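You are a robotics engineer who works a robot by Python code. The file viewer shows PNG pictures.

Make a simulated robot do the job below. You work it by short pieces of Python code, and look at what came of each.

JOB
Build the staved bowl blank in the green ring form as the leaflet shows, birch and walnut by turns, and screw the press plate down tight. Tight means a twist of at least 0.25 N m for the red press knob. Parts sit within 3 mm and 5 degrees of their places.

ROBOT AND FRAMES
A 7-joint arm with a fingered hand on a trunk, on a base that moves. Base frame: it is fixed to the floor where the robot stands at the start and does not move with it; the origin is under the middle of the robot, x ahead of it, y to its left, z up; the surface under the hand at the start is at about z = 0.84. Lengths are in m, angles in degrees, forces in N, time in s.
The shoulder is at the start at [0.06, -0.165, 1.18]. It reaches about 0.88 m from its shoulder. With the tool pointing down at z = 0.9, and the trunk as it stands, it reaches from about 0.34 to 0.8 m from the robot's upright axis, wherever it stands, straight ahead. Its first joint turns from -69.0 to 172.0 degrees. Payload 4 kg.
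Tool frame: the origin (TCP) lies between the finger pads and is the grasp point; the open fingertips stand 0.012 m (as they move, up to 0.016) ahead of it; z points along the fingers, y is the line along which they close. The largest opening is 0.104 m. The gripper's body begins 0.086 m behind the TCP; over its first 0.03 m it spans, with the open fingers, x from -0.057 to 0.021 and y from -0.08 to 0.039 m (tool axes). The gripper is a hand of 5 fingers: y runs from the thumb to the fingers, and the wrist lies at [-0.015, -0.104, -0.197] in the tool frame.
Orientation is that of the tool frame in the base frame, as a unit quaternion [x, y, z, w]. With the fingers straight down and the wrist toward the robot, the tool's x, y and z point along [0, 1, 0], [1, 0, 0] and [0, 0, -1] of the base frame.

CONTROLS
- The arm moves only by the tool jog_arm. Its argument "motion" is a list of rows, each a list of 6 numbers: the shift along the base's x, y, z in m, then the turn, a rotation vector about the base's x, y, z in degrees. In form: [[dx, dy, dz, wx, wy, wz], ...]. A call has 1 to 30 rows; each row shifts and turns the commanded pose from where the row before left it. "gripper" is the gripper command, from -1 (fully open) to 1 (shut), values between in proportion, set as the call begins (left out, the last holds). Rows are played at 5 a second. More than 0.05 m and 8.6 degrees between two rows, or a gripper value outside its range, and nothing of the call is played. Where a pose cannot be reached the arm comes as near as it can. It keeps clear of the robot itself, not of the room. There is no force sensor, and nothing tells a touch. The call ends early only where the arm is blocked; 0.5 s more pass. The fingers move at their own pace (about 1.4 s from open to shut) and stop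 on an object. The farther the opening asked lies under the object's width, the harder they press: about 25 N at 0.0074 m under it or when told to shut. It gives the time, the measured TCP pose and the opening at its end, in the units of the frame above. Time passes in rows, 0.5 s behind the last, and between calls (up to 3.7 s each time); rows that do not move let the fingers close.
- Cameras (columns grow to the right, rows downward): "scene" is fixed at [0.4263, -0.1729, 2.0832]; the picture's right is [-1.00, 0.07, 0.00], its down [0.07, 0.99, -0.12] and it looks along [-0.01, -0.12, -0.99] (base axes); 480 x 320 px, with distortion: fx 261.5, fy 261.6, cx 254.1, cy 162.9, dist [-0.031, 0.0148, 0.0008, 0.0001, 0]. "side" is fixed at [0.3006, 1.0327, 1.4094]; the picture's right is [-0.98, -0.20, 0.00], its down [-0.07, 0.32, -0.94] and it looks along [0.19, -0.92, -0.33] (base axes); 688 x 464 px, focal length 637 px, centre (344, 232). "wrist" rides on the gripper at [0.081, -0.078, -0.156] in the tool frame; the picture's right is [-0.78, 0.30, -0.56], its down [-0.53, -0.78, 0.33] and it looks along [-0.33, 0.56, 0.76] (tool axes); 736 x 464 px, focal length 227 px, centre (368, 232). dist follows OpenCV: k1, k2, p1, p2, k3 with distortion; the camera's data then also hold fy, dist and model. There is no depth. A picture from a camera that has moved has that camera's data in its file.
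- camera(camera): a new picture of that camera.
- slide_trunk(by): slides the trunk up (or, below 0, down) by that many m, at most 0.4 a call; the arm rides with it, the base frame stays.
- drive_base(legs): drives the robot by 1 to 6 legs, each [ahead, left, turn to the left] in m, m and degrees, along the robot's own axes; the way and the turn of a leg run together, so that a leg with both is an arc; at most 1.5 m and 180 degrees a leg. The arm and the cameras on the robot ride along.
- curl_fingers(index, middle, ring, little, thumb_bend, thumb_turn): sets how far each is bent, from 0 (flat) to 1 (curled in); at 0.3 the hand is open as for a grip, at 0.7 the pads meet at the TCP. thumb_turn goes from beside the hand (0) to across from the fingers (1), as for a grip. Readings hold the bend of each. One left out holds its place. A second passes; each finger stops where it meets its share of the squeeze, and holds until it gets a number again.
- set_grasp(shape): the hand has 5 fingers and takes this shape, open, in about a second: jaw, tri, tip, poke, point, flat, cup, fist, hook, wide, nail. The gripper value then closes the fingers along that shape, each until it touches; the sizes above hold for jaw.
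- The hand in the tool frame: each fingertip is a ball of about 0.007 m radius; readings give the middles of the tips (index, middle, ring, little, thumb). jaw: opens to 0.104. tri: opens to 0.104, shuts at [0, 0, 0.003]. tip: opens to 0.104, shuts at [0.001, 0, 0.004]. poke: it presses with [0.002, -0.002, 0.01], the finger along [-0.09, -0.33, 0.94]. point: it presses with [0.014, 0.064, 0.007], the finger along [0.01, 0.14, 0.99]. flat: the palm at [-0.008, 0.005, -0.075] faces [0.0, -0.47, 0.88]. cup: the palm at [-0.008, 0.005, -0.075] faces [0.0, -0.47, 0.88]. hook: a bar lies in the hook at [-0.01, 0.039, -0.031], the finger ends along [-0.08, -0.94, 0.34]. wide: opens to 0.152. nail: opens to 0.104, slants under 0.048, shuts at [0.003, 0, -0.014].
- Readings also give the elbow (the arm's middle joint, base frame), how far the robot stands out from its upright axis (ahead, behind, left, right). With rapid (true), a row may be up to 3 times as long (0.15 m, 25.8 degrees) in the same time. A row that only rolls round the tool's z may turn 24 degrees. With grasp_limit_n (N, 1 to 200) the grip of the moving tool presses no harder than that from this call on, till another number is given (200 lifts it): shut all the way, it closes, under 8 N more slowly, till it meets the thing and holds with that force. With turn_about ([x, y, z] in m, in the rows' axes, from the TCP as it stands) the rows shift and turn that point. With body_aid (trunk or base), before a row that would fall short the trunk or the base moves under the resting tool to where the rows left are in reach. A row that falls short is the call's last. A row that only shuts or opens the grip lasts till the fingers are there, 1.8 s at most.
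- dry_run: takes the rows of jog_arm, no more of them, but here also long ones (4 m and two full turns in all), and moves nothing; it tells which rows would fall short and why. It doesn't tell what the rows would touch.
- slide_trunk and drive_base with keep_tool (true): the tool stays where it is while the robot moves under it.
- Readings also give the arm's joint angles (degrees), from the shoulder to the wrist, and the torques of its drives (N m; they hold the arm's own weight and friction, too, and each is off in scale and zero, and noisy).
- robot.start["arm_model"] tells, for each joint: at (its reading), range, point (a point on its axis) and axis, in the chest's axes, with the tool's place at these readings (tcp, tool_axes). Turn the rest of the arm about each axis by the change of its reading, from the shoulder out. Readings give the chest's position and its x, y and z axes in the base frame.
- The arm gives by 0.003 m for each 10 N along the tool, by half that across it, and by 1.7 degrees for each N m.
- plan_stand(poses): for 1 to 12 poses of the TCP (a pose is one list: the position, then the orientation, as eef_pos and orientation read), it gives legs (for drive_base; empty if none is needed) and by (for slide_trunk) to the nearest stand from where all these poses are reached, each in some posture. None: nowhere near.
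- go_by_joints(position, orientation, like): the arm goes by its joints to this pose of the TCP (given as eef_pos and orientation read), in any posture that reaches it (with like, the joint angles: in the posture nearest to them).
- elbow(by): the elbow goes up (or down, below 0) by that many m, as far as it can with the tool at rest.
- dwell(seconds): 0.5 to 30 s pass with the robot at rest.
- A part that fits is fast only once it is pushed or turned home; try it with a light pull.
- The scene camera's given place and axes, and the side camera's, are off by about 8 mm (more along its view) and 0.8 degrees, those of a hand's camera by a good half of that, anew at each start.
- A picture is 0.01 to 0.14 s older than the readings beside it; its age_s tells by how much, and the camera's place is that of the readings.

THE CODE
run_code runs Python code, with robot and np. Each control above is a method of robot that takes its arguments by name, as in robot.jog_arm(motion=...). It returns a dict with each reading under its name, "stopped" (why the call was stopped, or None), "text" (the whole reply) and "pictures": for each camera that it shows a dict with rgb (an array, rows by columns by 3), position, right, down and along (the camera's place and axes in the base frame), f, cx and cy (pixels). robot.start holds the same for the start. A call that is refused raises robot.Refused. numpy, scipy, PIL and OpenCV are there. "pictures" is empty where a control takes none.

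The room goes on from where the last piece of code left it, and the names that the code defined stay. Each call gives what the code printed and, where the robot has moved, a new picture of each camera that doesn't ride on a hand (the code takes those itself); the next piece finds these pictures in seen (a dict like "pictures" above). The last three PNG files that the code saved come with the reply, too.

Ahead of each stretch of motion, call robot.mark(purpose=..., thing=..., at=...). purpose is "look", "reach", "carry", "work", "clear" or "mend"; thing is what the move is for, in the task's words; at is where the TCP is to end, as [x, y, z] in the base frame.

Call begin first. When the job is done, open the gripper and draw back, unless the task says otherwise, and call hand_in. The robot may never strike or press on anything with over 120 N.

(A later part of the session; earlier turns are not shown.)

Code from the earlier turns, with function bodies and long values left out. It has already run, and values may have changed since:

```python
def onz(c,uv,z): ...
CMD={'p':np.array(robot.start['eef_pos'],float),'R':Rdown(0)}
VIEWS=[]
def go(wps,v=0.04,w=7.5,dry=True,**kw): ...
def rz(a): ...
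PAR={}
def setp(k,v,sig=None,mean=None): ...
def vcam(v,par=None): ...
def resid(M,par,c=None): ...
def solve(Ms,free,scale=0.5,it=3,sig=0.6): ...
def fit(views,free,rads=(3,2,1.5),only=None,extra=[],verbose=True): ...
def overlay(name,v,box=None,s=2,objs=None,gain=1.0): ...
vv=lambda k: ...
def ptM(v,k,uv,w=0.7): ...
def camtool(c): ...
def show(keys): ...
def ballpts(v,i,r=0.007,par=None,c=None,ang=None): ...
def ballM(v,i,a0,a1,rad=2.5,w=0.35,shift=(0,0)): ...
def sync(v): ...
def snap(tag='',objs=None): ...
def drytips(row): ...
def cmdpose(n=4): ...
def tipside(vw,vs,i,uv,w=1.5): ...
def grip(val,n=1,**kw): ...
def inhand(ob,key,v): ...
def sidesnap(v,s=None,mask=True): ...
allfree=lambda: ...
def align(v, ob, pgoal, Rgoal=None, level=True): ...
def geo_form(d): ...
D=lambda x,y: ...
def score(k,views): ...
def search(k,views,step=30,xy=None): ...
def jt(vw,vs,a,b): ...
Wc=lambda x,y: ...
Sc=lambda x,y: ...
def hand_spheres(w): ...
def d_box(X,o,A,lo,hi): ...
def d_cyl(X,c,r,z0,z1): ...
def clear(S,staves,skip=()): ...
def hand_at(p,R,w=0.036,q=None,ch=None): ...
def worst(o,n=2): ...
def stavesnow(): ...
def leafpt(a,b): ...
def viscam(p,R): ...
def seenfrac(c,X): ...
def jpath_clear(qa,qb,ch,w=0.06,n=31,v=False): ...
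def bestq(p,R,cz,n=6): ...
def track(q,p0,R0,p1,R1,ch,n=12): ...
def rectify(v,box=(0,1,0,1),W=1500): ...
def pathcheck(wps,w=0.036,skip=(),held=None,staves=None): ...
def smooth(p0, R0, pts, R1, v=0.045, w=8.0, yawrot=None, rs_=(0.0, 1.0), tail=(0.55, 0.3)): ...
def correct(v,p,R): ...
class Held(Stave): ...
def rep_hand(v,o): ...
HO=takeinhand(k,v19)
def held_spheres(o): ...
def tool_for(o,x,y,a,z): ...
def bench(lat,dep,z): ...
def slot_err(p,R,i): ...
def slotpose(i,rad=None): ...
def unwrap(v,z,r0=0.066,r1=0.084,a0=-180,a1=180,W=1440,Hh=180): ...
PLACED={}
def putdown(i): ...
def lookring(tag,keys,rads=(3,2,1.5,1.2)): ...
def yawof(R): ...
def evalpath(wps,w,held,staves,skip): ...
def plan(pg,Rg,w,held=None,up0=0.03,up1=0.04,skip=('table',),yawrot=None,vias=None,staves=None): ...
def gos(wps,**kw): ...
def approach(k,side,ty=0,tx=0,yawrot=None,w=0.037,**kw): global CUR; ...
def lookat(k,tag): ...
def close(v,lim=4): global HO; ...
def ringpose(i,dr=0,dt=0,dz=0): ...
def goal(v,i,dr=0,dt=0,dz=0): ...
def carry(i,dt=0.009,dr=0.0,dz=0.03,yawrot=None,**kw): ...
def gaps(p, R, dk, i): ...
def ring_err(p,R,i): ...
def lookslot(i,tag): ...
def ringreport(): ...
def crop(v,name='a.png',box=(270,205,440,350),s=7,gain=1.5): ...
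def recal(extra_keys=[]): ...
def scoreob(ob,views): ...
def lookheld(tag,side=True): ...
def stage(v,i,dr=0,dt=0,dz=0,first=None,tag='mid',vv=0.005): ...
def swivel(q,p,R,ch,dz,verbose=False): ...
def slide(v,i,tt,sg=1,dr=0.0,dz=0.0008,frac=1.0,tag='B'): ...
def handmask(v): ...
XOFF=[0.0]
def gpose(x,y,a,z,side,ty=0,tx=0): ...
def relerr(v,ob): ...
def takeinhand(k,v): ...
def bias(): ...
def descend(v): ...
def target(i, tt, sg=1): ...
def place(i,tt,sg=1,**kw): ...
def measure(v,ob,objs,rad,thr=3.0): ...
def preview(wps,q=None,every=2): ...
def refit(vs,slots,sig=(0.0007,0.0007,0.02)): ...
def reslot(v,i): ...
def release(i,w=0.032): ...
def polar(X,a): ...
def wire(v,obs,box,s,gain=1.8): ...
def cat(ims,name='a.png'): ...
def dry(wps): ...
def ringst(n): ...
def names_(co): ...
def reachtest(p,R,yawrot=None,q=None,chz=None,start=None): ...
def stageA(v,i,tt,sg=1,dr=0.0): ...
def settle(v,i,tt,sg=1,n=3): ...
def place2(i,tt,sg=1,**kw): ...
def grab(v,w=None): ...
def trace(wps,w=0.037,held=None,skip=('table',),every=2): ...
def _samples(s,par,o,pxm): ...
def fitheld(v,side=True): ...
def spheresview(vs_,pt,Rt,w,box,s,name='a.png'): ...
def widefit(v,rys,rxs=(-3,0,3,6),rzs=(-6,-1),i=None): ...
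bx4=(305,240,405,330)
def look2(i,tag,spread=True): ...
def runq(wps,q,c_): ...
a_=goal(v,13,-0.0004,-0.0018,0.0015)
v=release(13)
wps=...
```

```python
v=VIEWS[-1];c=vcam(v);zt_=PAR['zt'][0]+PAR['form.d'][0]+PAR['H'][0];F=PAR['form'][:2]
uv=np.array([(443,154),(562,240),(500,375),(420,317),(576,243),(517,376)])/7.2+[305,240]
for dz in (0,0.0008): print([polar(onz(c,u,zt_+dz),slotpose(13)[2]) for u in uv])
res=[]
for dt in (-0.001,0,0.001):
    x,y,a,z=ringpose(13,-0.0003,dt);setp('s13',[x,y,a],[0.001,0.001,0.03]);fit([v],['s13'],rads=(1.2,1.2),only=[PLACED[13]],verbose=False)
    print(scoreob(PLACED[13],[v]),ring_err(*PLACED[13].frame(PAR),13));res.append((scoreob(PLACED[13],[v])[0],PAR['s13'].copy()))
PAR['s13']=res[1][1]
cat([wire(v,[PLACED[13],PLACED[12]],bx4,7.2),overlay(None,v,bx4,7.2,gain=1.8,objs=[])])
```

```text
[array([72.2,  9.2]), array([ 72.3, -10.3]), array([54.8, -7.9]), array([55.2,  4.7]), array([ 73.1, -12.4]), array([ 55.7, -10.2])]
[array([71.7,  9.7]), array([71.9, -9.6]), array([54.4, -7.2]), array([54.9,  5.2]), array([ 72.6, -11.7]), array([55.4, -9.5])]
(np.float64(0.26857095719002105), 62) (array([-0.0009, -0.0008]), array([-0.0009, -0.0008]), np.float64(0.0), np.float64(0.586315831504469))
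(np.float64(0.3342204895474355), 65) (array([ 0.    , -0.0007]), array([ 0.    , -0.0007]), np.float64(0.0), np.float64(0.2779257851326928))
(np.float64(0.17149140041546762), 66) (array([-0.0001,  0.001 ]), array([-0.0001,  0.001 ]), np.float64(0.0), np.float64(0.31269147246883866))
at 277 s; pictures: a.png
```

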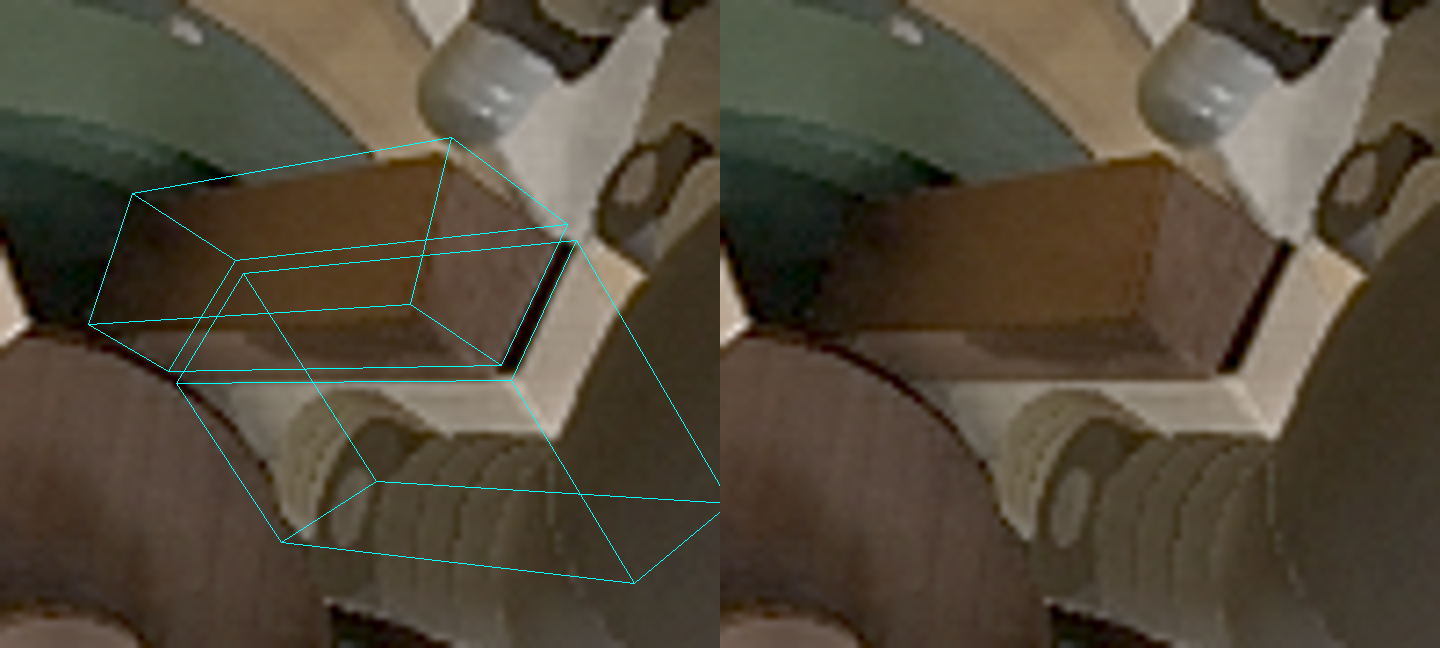

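```python
x,y,a,z=ringpose(13,-0.0014,-0.0009);setp('s13',[x,y,a+0.02],[0.001,0.001,0.03]);fit([v],['s13'],rads=(1.2,),only=[PLACED[13]],verbose=False)
print(scoreob(PLACED[13],[v]),ring_err(*PLACED[13].frame(PAR),13));setp('s13',PAR['s13'],[0.001,0.001,0.03])
v=approach('W7','I',10,-5);v=grab(v)
if v is not None:
    crop(v)
    ph,Rh=tool_for(HO,*ringpose(15,-0.001,-0.009,0.03));wps=plan(ph,Rh,0.018,held=held_spheres(HO),up0=0.05,up1=0.03)
    if wps: q=trace(wps,0.018,held_spheres(HO),every=2)
```

```text
(np.float64(0.5297084143728966), 62) (array([-0.0018, -0.0005]), array([-0.0018, -0.0005]), np.float64(0.0), np.float64(0.8687315781133862))
 path len 0.33 rows 13 top 0.975 margin -1 mm (leaflet) ik True q~[  75.  118. -101.  104.  106.  -33.   -5.] jm 11
t 280.4 p [ 0.2903 -0.5478  0.9425] err mm [ 0.4 -0.8  3.3] deg [ 0.19 -0.06 -0.3 ] w 0.0339 q [73.5, 118.8, -100.1, 104.9, 105.4, -32.3, -4.5] chest 1.2445 stopped None
v132 hoverW7 cam-tool vs cmd mm [ 0.5 -1.2  2.5] deg [ 0.04 -0.04 -0.28] vs read [ 0.1 -0.4 -0.8]
  W7 score 0.65 63 shift [0.2 0.1 0.4]
t 281.8 p [ 0.2898 -0.5473  0.9008] err mm [ 0.6 -0.3  2.4] deg [ 0.26  0.02 -0.12] w 0.0339 q [74.1, 115.3, -107.2, 102.2, 106.5, -26.0, -7.3] chest 1.2445 stopped None
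v133 atW7 cam-tool vs cmd mm [ 1.2 -1.   1.4] deg [ 0.1   0.08 -0.14] vs read [ 0.6 -0.7 -1. ]
  W7 score 0.67 65 shift [-0.   0.3  0.1]
  centring mm [-0.1 -1.2  0.1]
t 283.1 p [ 0.2899 -0.5472  0.9007] err mm [ 0.7 -0.2  2.3] deg [ 0.16 -0.04 -0.29] w 0.0131 q [74.0, 115.2, -107.2, 102.2, 106.4, -26.0, -7.2] chest 1.2444 stopped None
[0.0017, 0.012, 0.0036] [-0.0003, -0.0184, 0.0029]
v134 gripW7 cam-tool vs cmd mm [ 1.3 -1.   1.3] deg [ 0.09  0.08 -0.15] vs read [ 0.7 -0.8 -1. ]
  held score 0.71 n 62 in hand [ 0.6 -2.9  3.6] [ 0.38 -0.14 -0.15] +- [0.32 0.32 0.56 0.35 0.26 1.26]
 path len 0.46 rows 12 top 1.015 margin 2 mm (W8) ik True q~[ 62.  76. -74.  99.  50. -67.  91.] jm 26
   [ 0.289 -0.547  0.919] -16 [  74.  116. -105.  103.  107.  -29.   -7.] True [('leaflet', 84), ('rib', 107), ('form', 165)]
   [ 0.294 -0.545  1.   ] -18 [ 72. 121. -90. 107. 105. -40.   1.] True [('leaflet', 118), ('rib', 125), ('form', 177)]
   [ 0.369 -0.51   1.014] -29 [ 63. 112. -78. 112.  83. -42.  39.] True [('leaflet', 78), ('rib', 97), ('W1', 108)]
   [ 0.445 -0.475  1.015] -40 [ 62.  98. -71. 111.  67. -56.  66.] True [('leaflet', 40), ('B7', 44), ('W1', 44)]
   [ 0.52 -0.44  1.01] -51 [ 64.  82. -67. 104.  56. -71.  82.] True [('W8', 25), ('leaflet', 29), ('B7', 31)]
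   [ 0.539 -0.432  0.96 ] -55 [ 60.  76. -70. 100.  50. -69.  90.] True [('B8', 1), ('W8', 19), ('form', 22)]
   [ 0.539 -0.432  0.947] -55 [ 59.  76. -70.  99.  49. -68.  90.] True [('B8', 1), ('form', 9), ('W8', 19)]
at 283 s; pictures: scene, side, a.png
```

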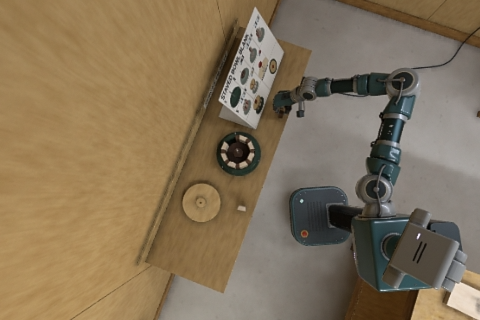

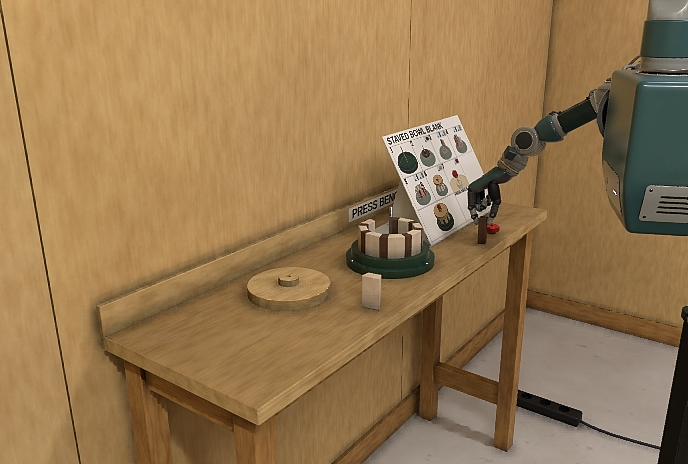

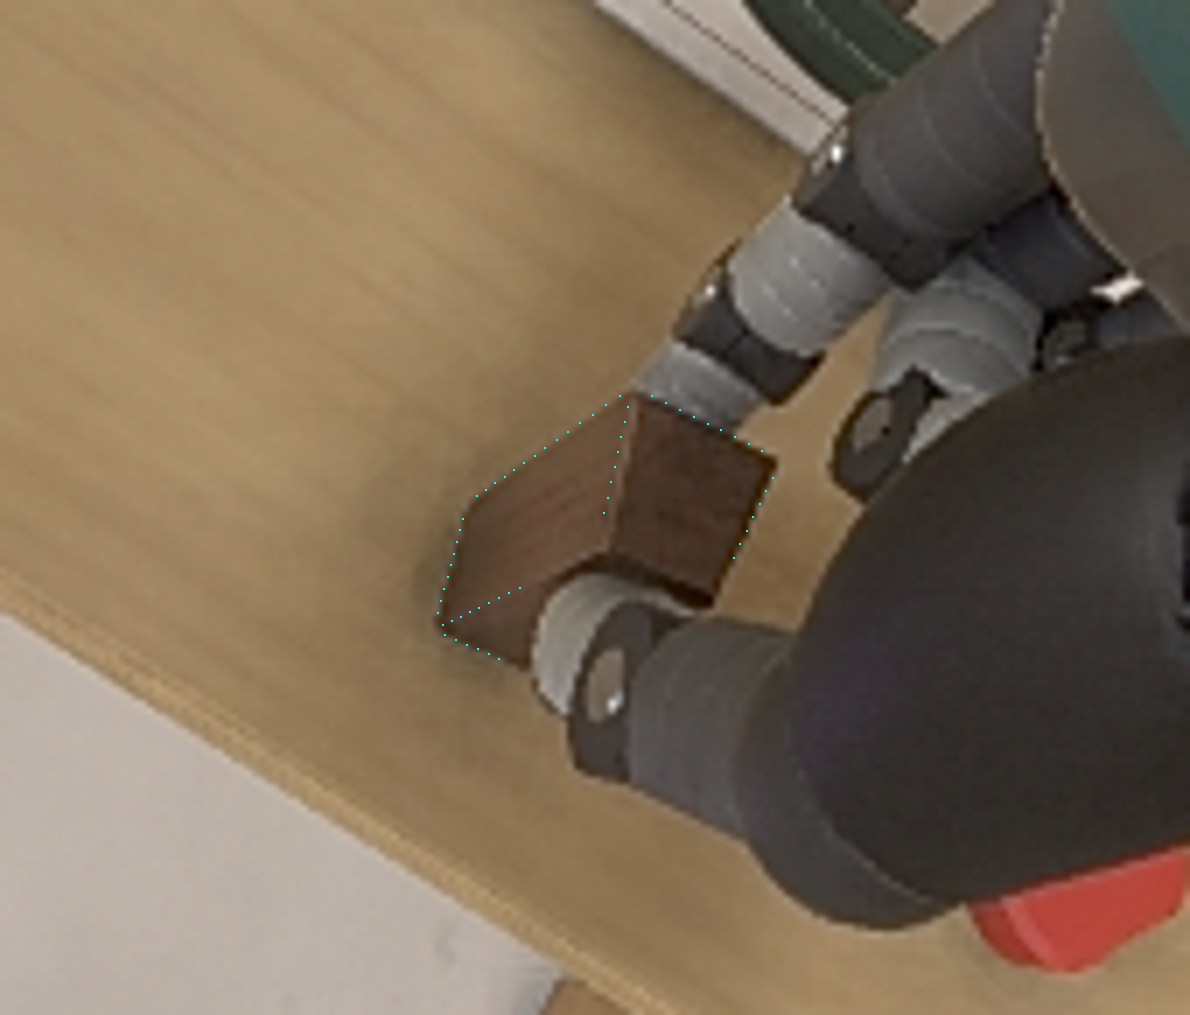

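```python
ph,Rh=tool_for(HO,*ringpose(15,-0.001,-0.012,0.03));wps=plan(ph,Rh,0.018,held=held_spheres(HO),up0=0.05,up1=0.05)
robot.mark(purpose='carry',thing='walnut stave',at=tool_for(HO,*slotpose(15))[0].tolist())
r=gos(wps);v=lookslot(15,'hover')
refit([v],range(16),sig=(0.001,0.001,0.03));ringreport();v=reslot(v,15)
bx6=(250,215,430,385);cat([wire(v,[HO,PLACED[0],PLACED[1],PLACED[13]],bx6,4),overlay(None,v,bx6,4,gain=1.8)])
```

```text
path len 0.46 rows 12 top 1.015 margin 2 mm (W8) ik True q~[ 62.  76. -73. 100.  49. -69.  94.] jm 26
t 286.7 p [ 0.5362 -0.4316  0.9491] err mm [0.2 1.7 1.9] deg [0.28 0.13 0.11] w 0.0138 q [59.8, 76.4, -70.4, 100.9, 48.7, -70.1, 93.4] chest 1.2447 stopped None
v135 hover15 cam-tool vs cmd mm [ 0.8 -0.5  0.1] deg [0.31 0.1  0.11] vs read [ 0.6 -2.2 -1.9]
  held score 0.66 n 55 in hand [ 0.7 -2.9  3.5] [ 1.52 -0.15 -0.1 ] +- [0.32 0.32 0.56 0.34 0.39 1.04]
  foot rad,tan [ -2.1 -10.6] top [ -0.4 -10.8] up 30.5 yaw -0.9 gaps {0: array([ 7.7, 10.3,  8.3, 11. ])}
  slot 0 [-0.5 -1.6] yaw 0.7 gap to prev None
  slot 1 [-1.6 -0.8] yaw -1.2 gap to prev [1.3 0.5]
  slot 2 [ 0.3 -1.5] yaw 0.3 gap to prev [-0.2 -0.3]
  slot 3 [ 0.6 -1.1] yaw -0.8 gap to prev [1.3 0.6]
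  slot 4 [-0.3 -1.8] yaw -0.1 gap to prev [-0.  -0.4]
  slot 5 [-0.8 -2.5] yaw 1.1 gap to prev [-0.3 -0.5]
  slot 6 [-0.  -1.6] yaw -0.6 gap to prev [1.6 0.8]
  slot 7 [-1.9 -2.1] yaw 4.0 gap to prev [-0.6  0.4]
  slot 8 [-0.5 -1.4] yaw -0.2 gap to prev [ 1.3 -0.3]
  slot 9 [-0.  -2.6] yaw 0.7 gap to prev [-0.5 -1. ]
  slot 10 [ 0.7 -2. ] yaw 0.1 gap to prev [1.5 1. ]
  slot 11 [ 0.8 -1.5] yaw 1.2 gap to prev [1.3 1.4]
  slot 12 [-0.4 -2.2] yaw 0.0 gap to prev [ 0.2 -0.9]
  slot 13 [-2.2 -1.1] yaw 1.5 gap to prev [1.1 1.5]
  held score 0.65 n 55 in hand [ 0.7 -2.9  3.5] [ 1.52 -0.14 -0.08] +- [0.32 0.32 0.56 0.34 0.39 1.05]
  foot rad,tan [ -2.  -10.7] top [ -0.3 -11. ] up 30.5 yaw -0.9 gaps {0: array([ 7.6, 10.3,  8.3, 11. ])}
at 287 s; pictures: scene, side, a.png
```

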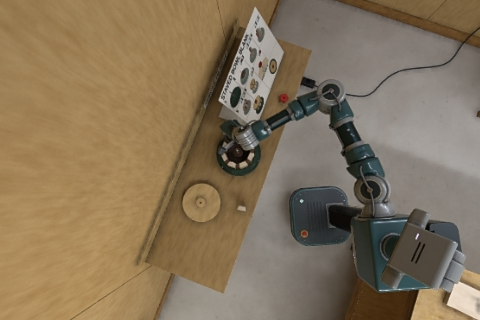

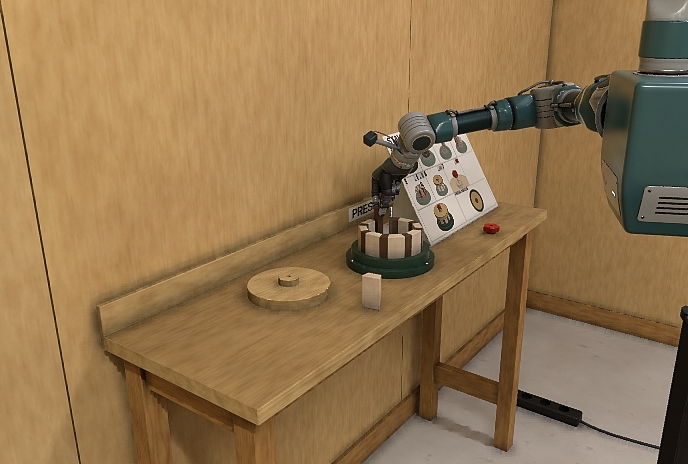

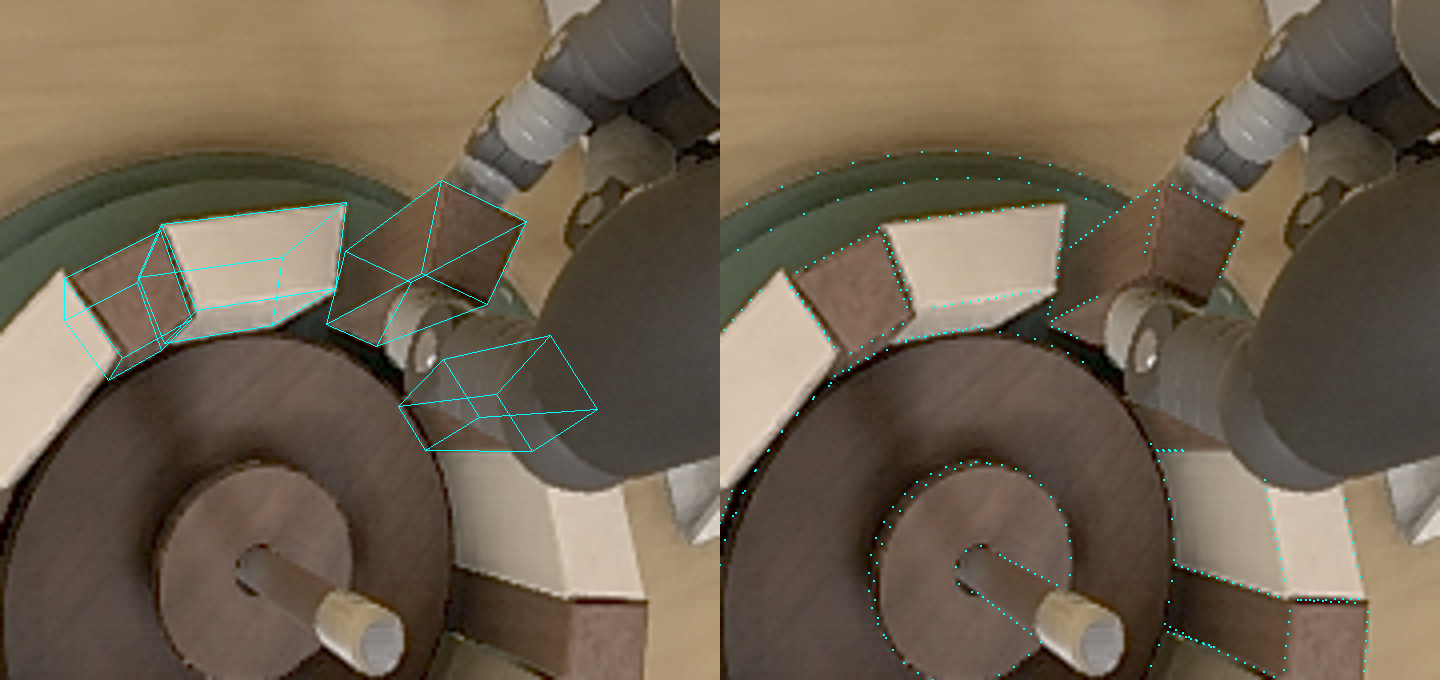

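```python
tt=-0.0008
v=stageA(v,15,tt,sg=-1,dr=-0.001)
bx7=(300,235,400,335)
cat([wire(v,[HO,PLACED[0]],bx7,7.2),overlay(None,v,bx7,7.2,gain=1.8,objs=[])])
cat([wire(v['side'],[HO,PLACED[0]],(355,200,405,255),14),overlay(None,v['side'],(355,200,405,255),14,gain=1.8,objs=[])],'b.png')
```

```text
t 288.6 p [ 0.5437 -0.4274  0.9199] err mm [1.9 1.2 1.8] deg [ 0.01 -0.08 -0.26] w 0.0138 q [56.8, 75.5, -71.7, 99.2, 45.4, -63.0, 90.0] chest 1.2447 stopped None
v136 A15 cam-tool vs cmd mm [ 3.2 -1.   1.5] deg [-0.01 -0.15 -0.24] vs read [ 1.3 -2.2 -0.3]
  held (hidden) score 0.68 n 26 in hand [ 0.6 -2.8  3.4] [1.41 0.31 0.05] +- [0.24 0.23 0.33 0.73 0.69 0.75]
  foot rad,tan [ 0.1 -3.2] top [-0.4 -3.6] up 2.2 yaw -1.1 gaps {0: array([1.7, 2.3, 2. , 2.6])}
at 289 s; pictures: scene, side, a.png, b.png
```

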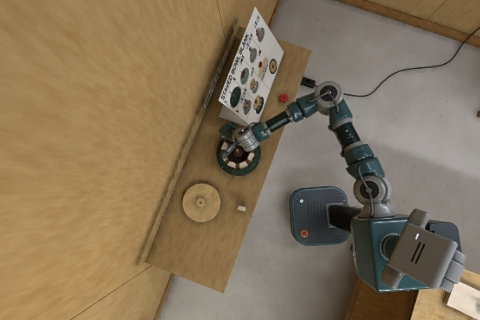

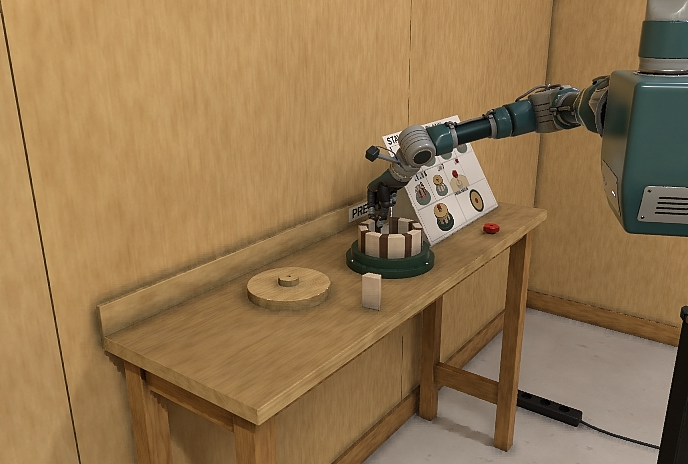

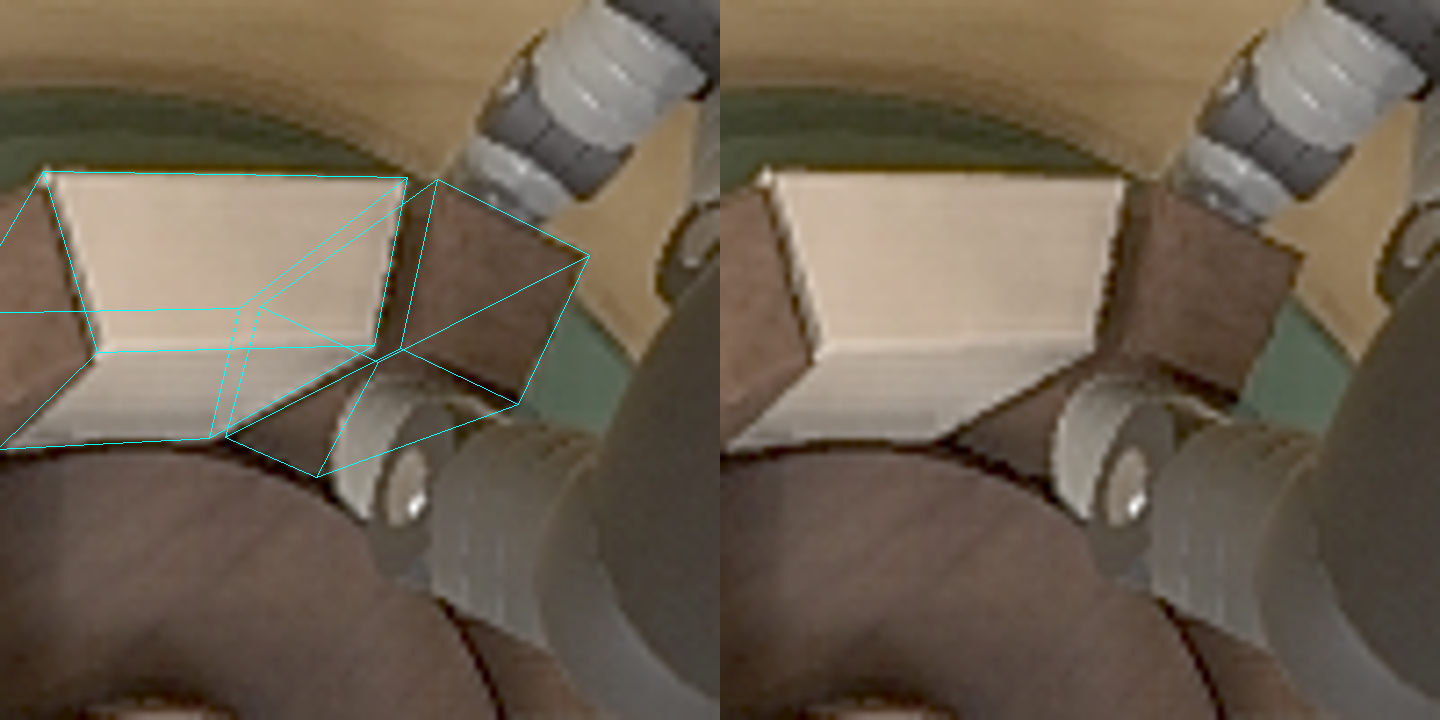

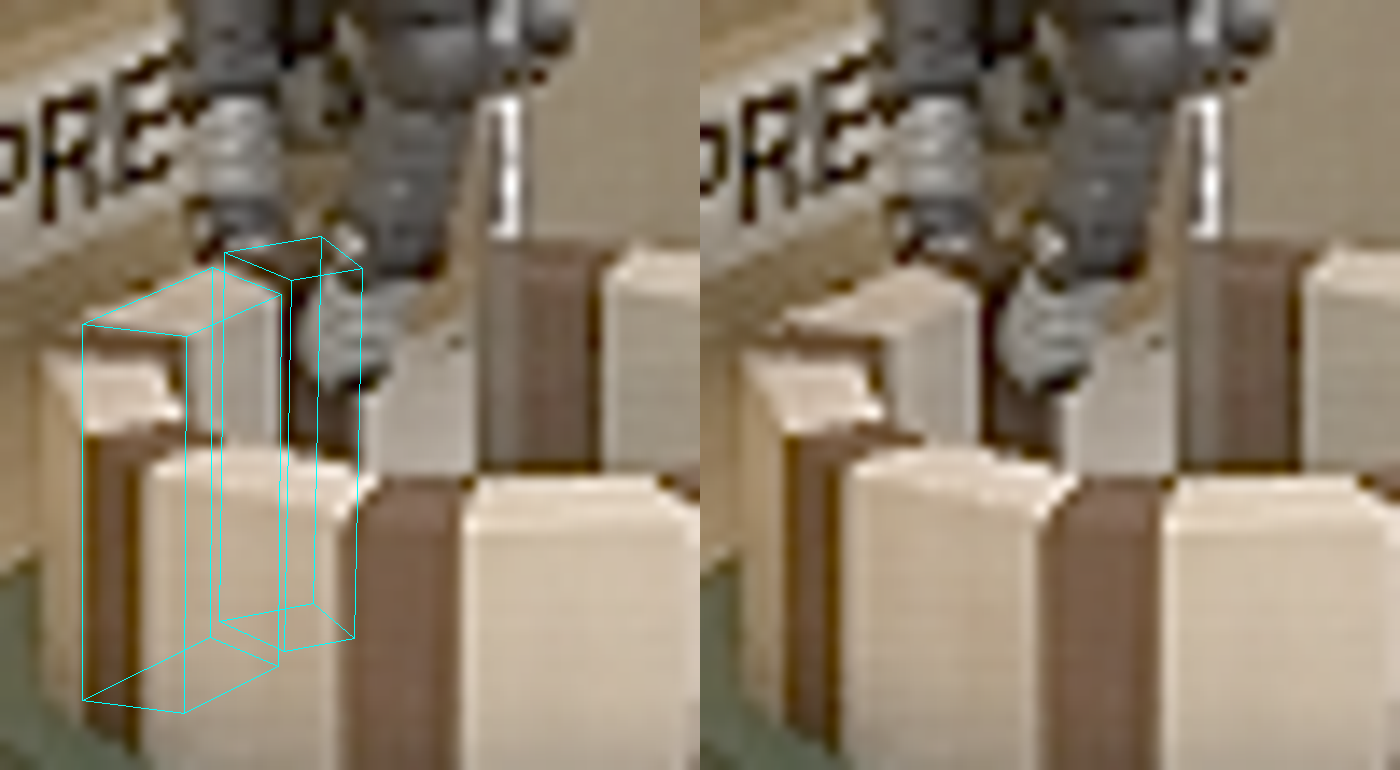

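```python
a_=goal(v,15,-0.0004,-0.0001,0.0011)
r=go([(a_[0],a_[1],0.0013)],w=3,dry=False)
v=lookslot(15,'B')
cat([wire(v,[HO,PLACED[0]],bx7,7.2),overlay(None,v,bx7,7.2,gain=1.8,objs=[])])
```

```text
t 289.5 p [ 0.5447 -0.4265  0.9183] err mm [ 0.2 -0.3  1.3] deg [ 0.15 -0.05 -0.22] w 0.0138 q [56.8, 75.6, -71.7, 98.5, 47.2, -60.7, 85.3] chest 1.2447 stopped None
v137 B15 cam-tool vs cmd mm [1.8 0.1 1.6] deg [ 0.05 -0.14 -0.2 ] vs read [1.6 0.4 0.4]
  held (hidden) score 0.62 n 24 in hand [ 0.9 -2.7  3.4] [1.03 0.2  0.09] +- [0.23 0.23 0.33 0.67 0.6  0.74]
  foot rad,tan [-0.6 -0.8] top [-1.  -0.8] up 1.4 yaw 0.5 gaps {0: array([-0.2, -0.8, -0.3, -0.9])}
at 290 s; pictures: scene, side, a.png
```

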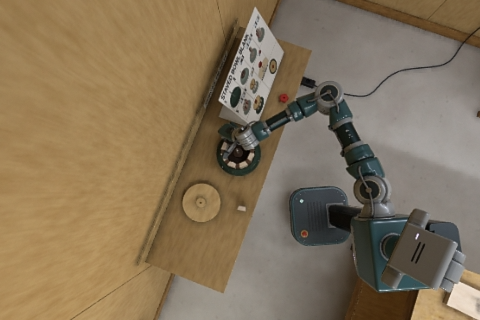

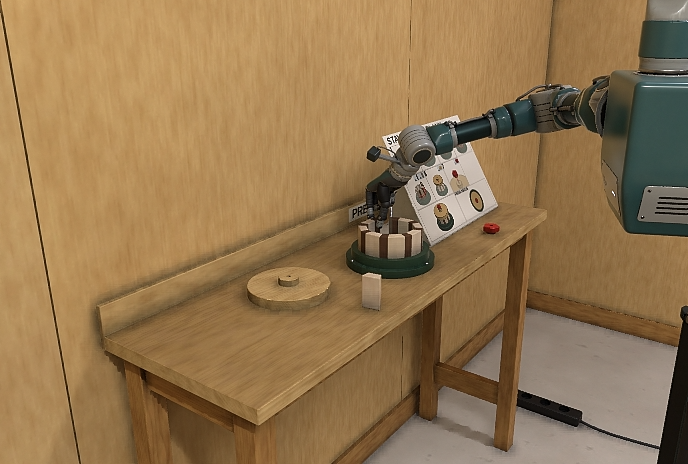

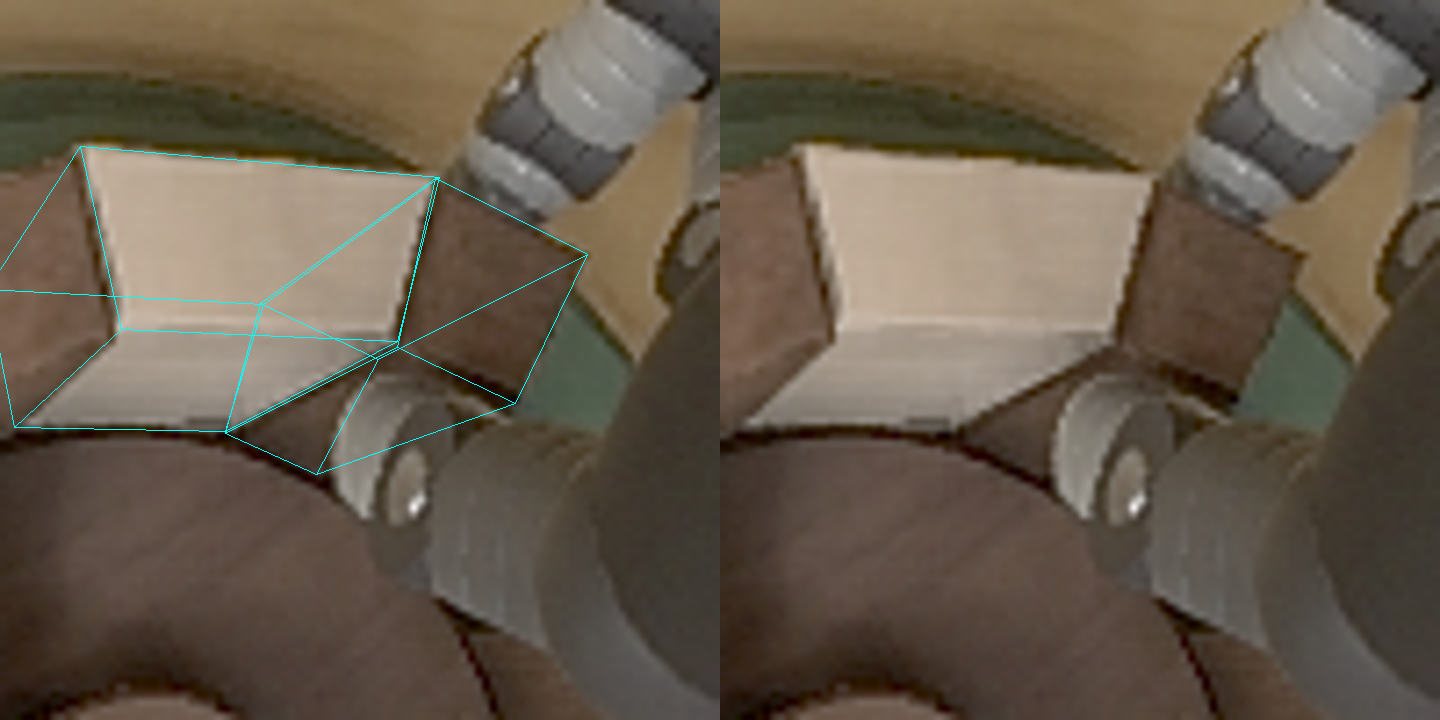

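```python
a15=slotpose(15)[2];tn=np.array([-np.sin(a15),np.cos(a15),0]);rd=np.array([np.cos(a15),np.sin(a15),0])
r=go([(CMD['p']+tn*0.0011+rd*0.0003,rz(np.radians(0.6))@CMD['R'],0.0008)],w=3,dry=False)
v=lookslot(15,'C');refit([v],[0,1,2,3],sig=(0.001,0.001,0.03));ringreport();v=reslot(v,15)
cat([wire(v,[HO,PLACED[0]],bx7,7.2),overlay(None,v,bx7,7.2,gain=1.8,objs=[])])
```

```text
t 290.1 p [ 0.5462 -0.425   0.9193] err mm [0.7 0.7 2.3] deg [ 0.14 -0.1  -0.32] w 0.0138 q [56.8, 75.4, -71.7, 98.2, 47.4, -60.5, 84.8] chest 1.2447 stopped None
v138 C15 cam-tool vs cmd mm [ 0.2 -0.1  0.8] deg [ 0.13 -0.09 -0.42] vs read [-0.4 -0.7 -1.5]
  held (hidden) score 0.81 n 24 in hand [ 0.8 -2.8  3.4] [ 1.42 -0.11  0.08] +- [0.24 0.24 0.33 0.76 0.71 0.74]
  foot rad,tan [-0.6  0.1] top [-0.6  0.4] up 0.8 yaw -0.1 gaps {0: array([-1.1, -1.8, -1.4, -2.1])}
  slot 0 [-0.3 -1.2] yaw 0.2 gap to prev None
  slot 1 [-1.2 -0.8] yaw -0.7 gap to prev [0.9 0.3]
  slot 2 [ 0.8 -1. ] yaw 0.2 gap to prev [0.5 0.2]
  slot 3 [ 0.6 -1. ] yaw -1.1 gap to prev [1.1 0.3]
  slot 4 [-0.3 -1.8] yaw -0.1 gap to prev [-0.1 -0.5]
  slot 5 [-0.8 -2.5] yaw 1.1 gap to prev [-0.3 -0.5]
  slot 6 [-0.  -1.6] yaw -0.6 gap to prev [1.6 0.8]
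  slot 7 [-1.9 -2.1] yaw 4.0 gap to prev [-0.6  0.4]
  slot 8 [-0.5 -1.4] yaw -0.2 gap to prev [ 1.3 -0.3]
  slot 9 [-0.  -2.6] yaw 0.7 gap to prev [-0.5 -1. ]
  slot 10 [ 0.7 -2. ] yaw 0.1 gap to prev [1.5 1. ]
  slot 11 [ 0.8 -1.5] yaw 1.2 gap to prev [1.3 1.4]
  slot 12 [-0.4 -2.2] yaw 0.0 gap to prev [ 0.2 -0.9]
  slot 13 [-2.2 -1.1] yaw 1.5 gap to prev [1.1 1.5]
  held (hidden) score 0.81 n 24 in hand [ 0.8 -2.8  3.4] [ 1.42 -0.11  0.08] +- [0.24 0.24 0.33 0.76 0.71 0.74]
  foot rad,tan [-0.6  0.2] top [-0.6  0.5] up 0.8 yaw -0.1 gaps {0: array([-0.7, -1.4, -1. , -1.7])}
at 290 s; pictures: scene, side, a.png
```

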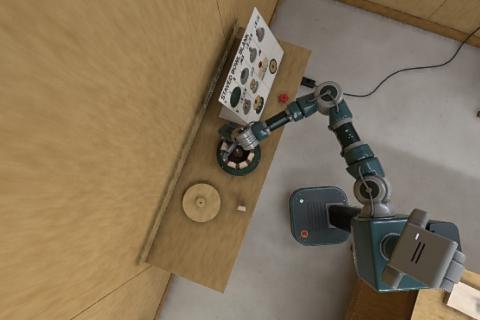

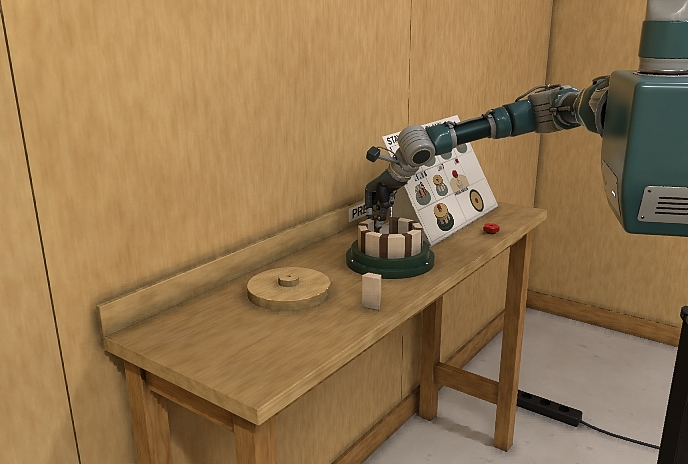

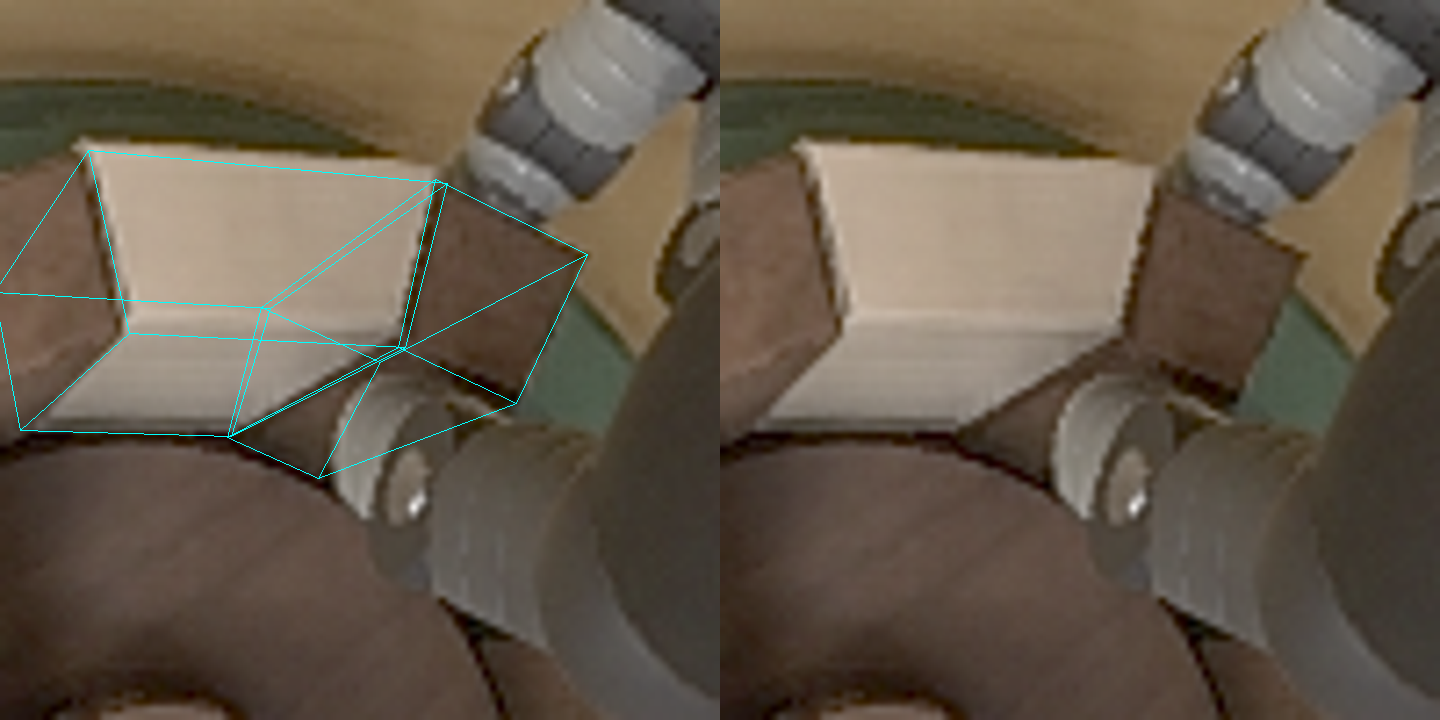

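```python
v=release(15);ringreport()
cat([wire(v,[PLACED[15],PLACED[0]],bx7,7.2),overlay(None,v,bx7,7.2,gain=1.8,objs=[])])
overlay('b.png',v,(230,205,470,420),5,gain=1.5)
```

```text
t 291.6 p [ 0.5461 -0.4249  0.9193] err mm [0.6 0.8 2.3] deg [ 0.14 -0.1  -0.32] w 0.0324 q [56.8, 75.4, -71.7, 98.2, 47.4, -60.4, 84.8] chest 1.2447 stopped None
[-0.0004, 0.0243, 0.0034] [0.0001, -0.0233, 0.0034]
v139 open15 cam-tool vs cmd mm [ 0.1 -0.   0.8] deg [ 0.13 -0.1  -0.38] vs read [-0.5 -0.8 -1.5]
  slot 0 [ 1.  -0.8] yaw 0.6 gap to prev [-0.7 -0.3]
  slot 1 [-1.2 -0.8] yaw -0.7 gap to prev [1.  0.2]
  slot 2 [ 0.8 -1. ] yaw 0.2 gap to prev [0.5 0.2]
  slot 3 [ 0.6 -1. ] yaw -1.1 gap to prev [1.1 0.3]
  slot 4 [-0.3 -1.8] yaw -0.1 gap to prev [-0.1 -0.5]
  slot 5 [-0.8 -2.5] yaw 1.1 gap to prev [-0.3 -0.5]
  slot 6 [-0.  -1.6] yaw -0.6 gap to prev [1.6 0.8]
  slot 7 [-1.9 -2.1] yaw 4.0 gap to prev [-0.6  0.4]
  slot 8 [-0.5 -1.4] yaw -0.2 gap to prev [ 1.3 -0.3]
  slot 9 [-0.  -2.6] yaw 0.7 gap to prev [-0.5 -1. ]
  slot 10 [ 0.7 -2. ] yaw 0.1 gap to prev [1.5 1. ]
  slot 11 [ 0.8 -1.5] yaw 1.2 gap to prev [1.3 1.4]
  slot 12 [-0.4 -2.2] yaw 0.0 gap to prev [ 0.2 -0.9]
  slot 13 [-2.2 -1.1] yaw 1.5 gap to prev [1.1 1.5]
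  slot 15 [-1.   0.4] yaw -3.0 gap to prev None
at 292 s; pictures: scene, side, a.png, b.png
```

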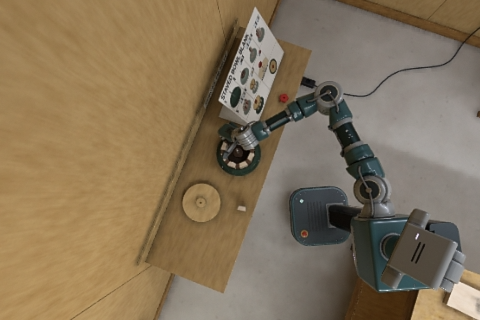

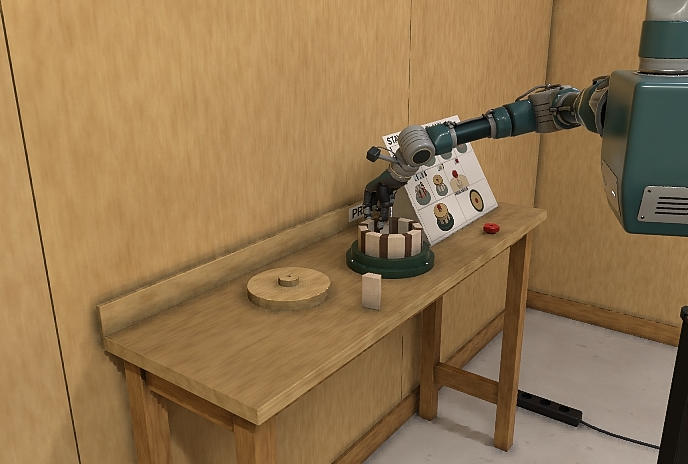

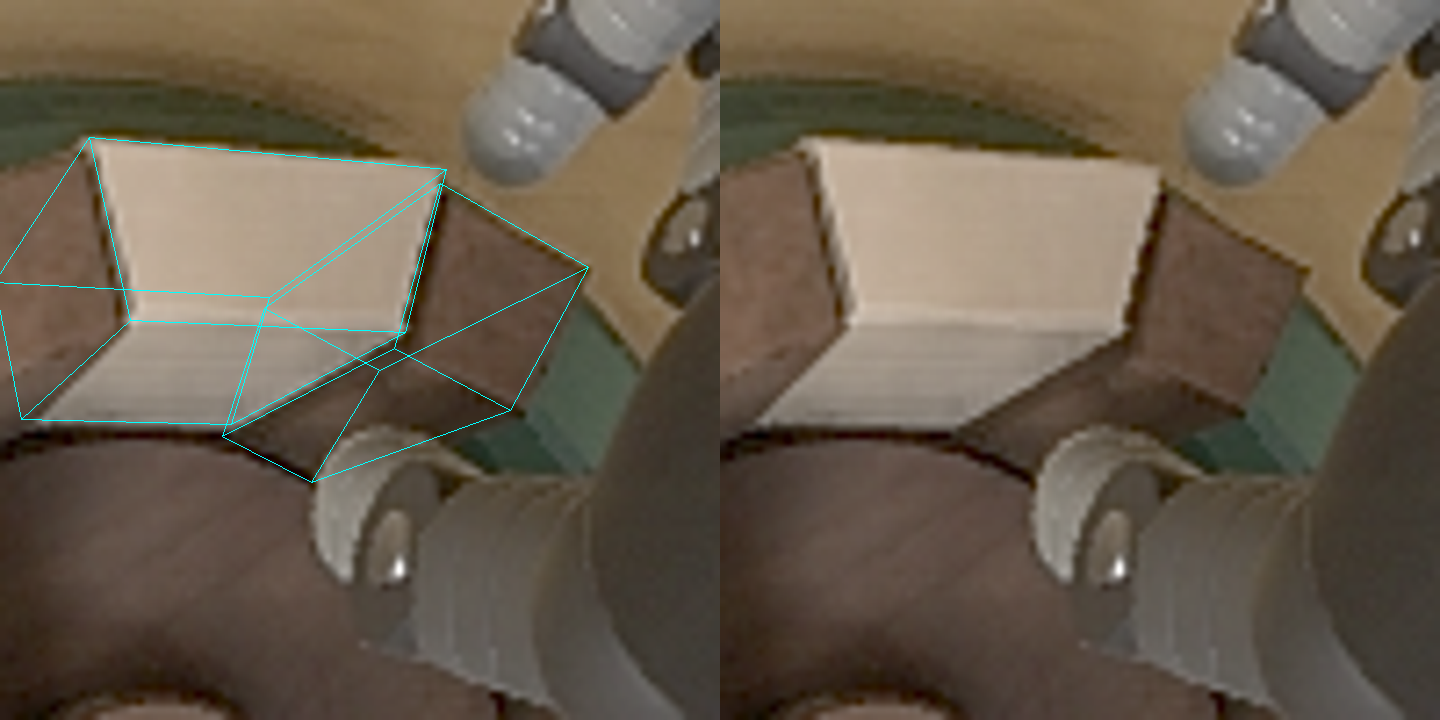

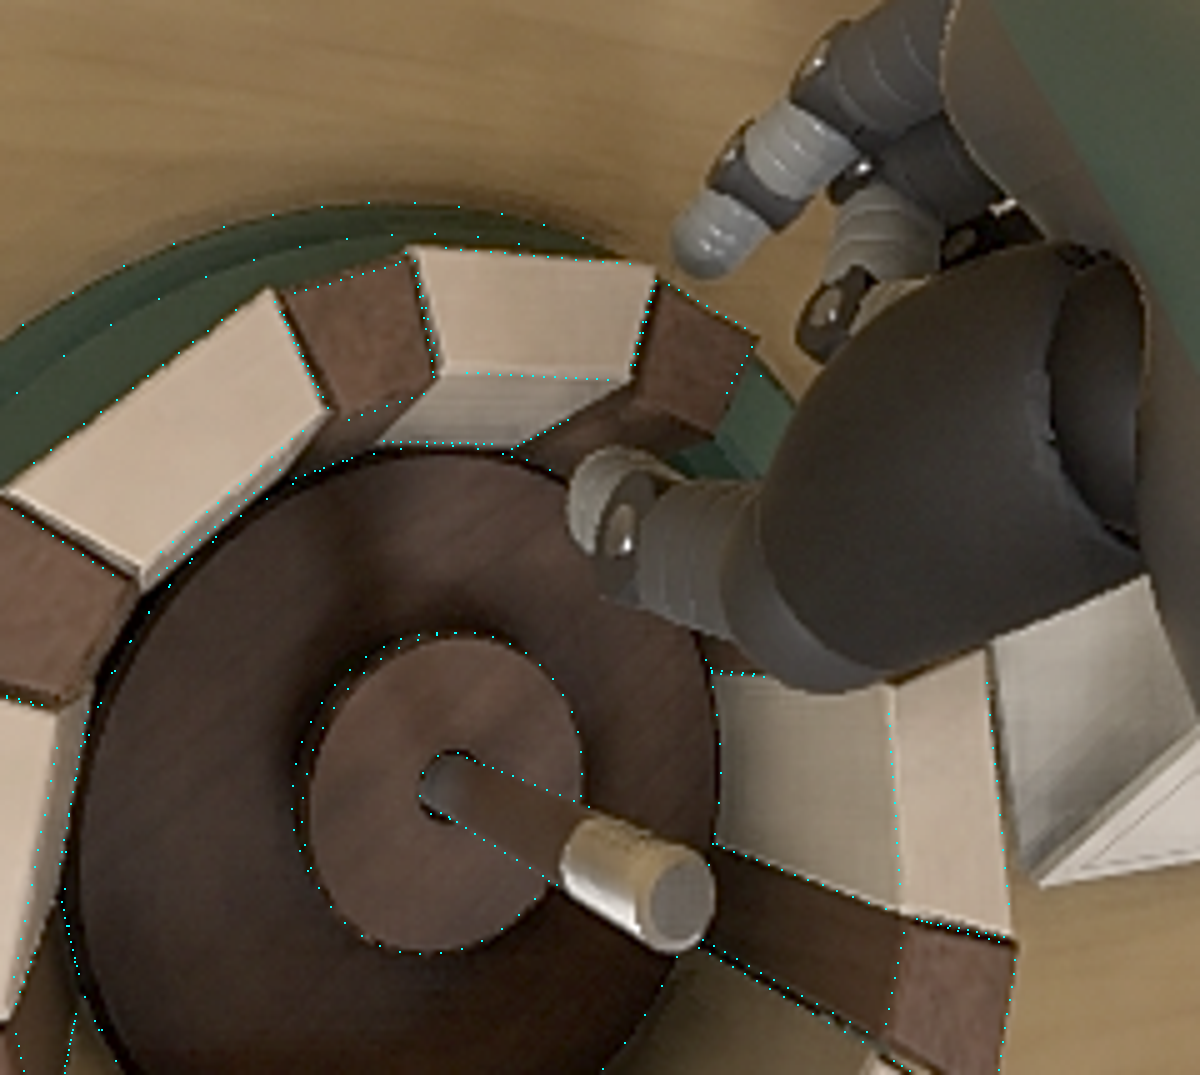

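```python
x,y,a,z=ringpose(15,-0.001,-0.0003);setp('s15',[x,y,a],[0.001,0.001,0.03])
XOFF[0]=0
p,R=gpose(*stavesnow()['B5'],'I',8,-3)
wps=plan(p+[0,0,0.04],R,0.037,up1=0.02);q=trace(wps,every=3)
v=approach('B5','I',8,-3)
if v is not None and v['score']>0.45:
    v=descend(v);crop(v)
```

```text
path len 0.48 rows 20 top 1.015 margin 4 mm (rod) ik True q~[ 62.  51. -70.  95. 100. -66. -38.] jm 37
   [ 0.546 -0.426  0.939] -46 [ 58.  76. -71.  99.  50. -62.  83.] True [('W7', 10), ('B8', 14), ('rod', 15)]
   [ 0.541 -0.397  1.009] -32 [ 64.  79. -67. 104.  60. -64.  65.] True [('rod', 27), ('B8', 70), ('W7', 71)]
   [ 0.532 -0.335  1.014] -8 [ 65.  79. -67. 107.  70. -58.  43.] True [('rod', 47), ('B3', 75), ('W3', 75)]
   [ 0.523 -0.273  1.015] 16 [ 65.  75. -67. 107.  82. -57.  19.] True [('B1', 82), ('W6', 82), ('B2', 84)]
   [ 0.513 -0.211  1.014] 40 [ 66.  68. -67. 105.  93. -60.  -4.] True [('B1', 105), ('W6', 106), ('B2', 108)]
   [ 0.504 -0.149  1.01 ] 64 [ 68.  58. -67. 101. 100. -68. -23.] True [('B5', 89), ('B1', 144), ('W6', 145)]
   [ 0.5   -0.124  0.953] 76 [ 63.  52. -69.  96. 101. -67. -37.] True [('B5', 35), ('plate', 126), ('B1', 141)]
   [ 0.5   -0.124  0.939] 76 [ 62.  51. -70.  95. 100. -66. -38.] True [('B5', 23), ('plate', 116), ('B1', 137)]
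 path len 0.48 rows 20 top 1.015 margin 4 mm (rod) ik True q~[ 62.  51. -70.  95. 100. -66. -38.] jm 37
t 296.0 p [ 0.4994 -0.1243  0.9399] err mm [-0.6 -0.7  0.5] deg [-0.04  0.3  -0.38] w 0.0364 q [64.1, 52.1, -71.6, 96.5, 100.4, -65.8, -36.9] chest 1.2415 stopped None
v140 hoverB5 cam-tool vs cmd mm [-0.2  0.8 -0.2] deg [-0.11  0.18 -0.26] vs read [ 0.3  1.6 -0.8]
  B5 score 0.73 85 shift [-0.2 -0.2 -0.2]
t 297.3 p [ 0.4995 -0.1235  0.9015] err mm [0.3 0.2 2.8] deg [-0.1   0.25 -0.24] w 0.0364 q [60.2, 50.9, -72.4, 94.0, 98.6, -62.6, -39.7] chest 1.2415 stopped None
v141 atB5 cam-tool vs cmd mm [1.3 0.1 1.3] deg [-0.24  0.13 -0.29] vs read [ 1.  -0.1 -1.5]
  B5 score 0.66 91 shift [ 0.3 -0.1 -0.1]
  centring mm [-0.  -0.3  0.5]
at 297 s; pictures: scene, side, a.png
```

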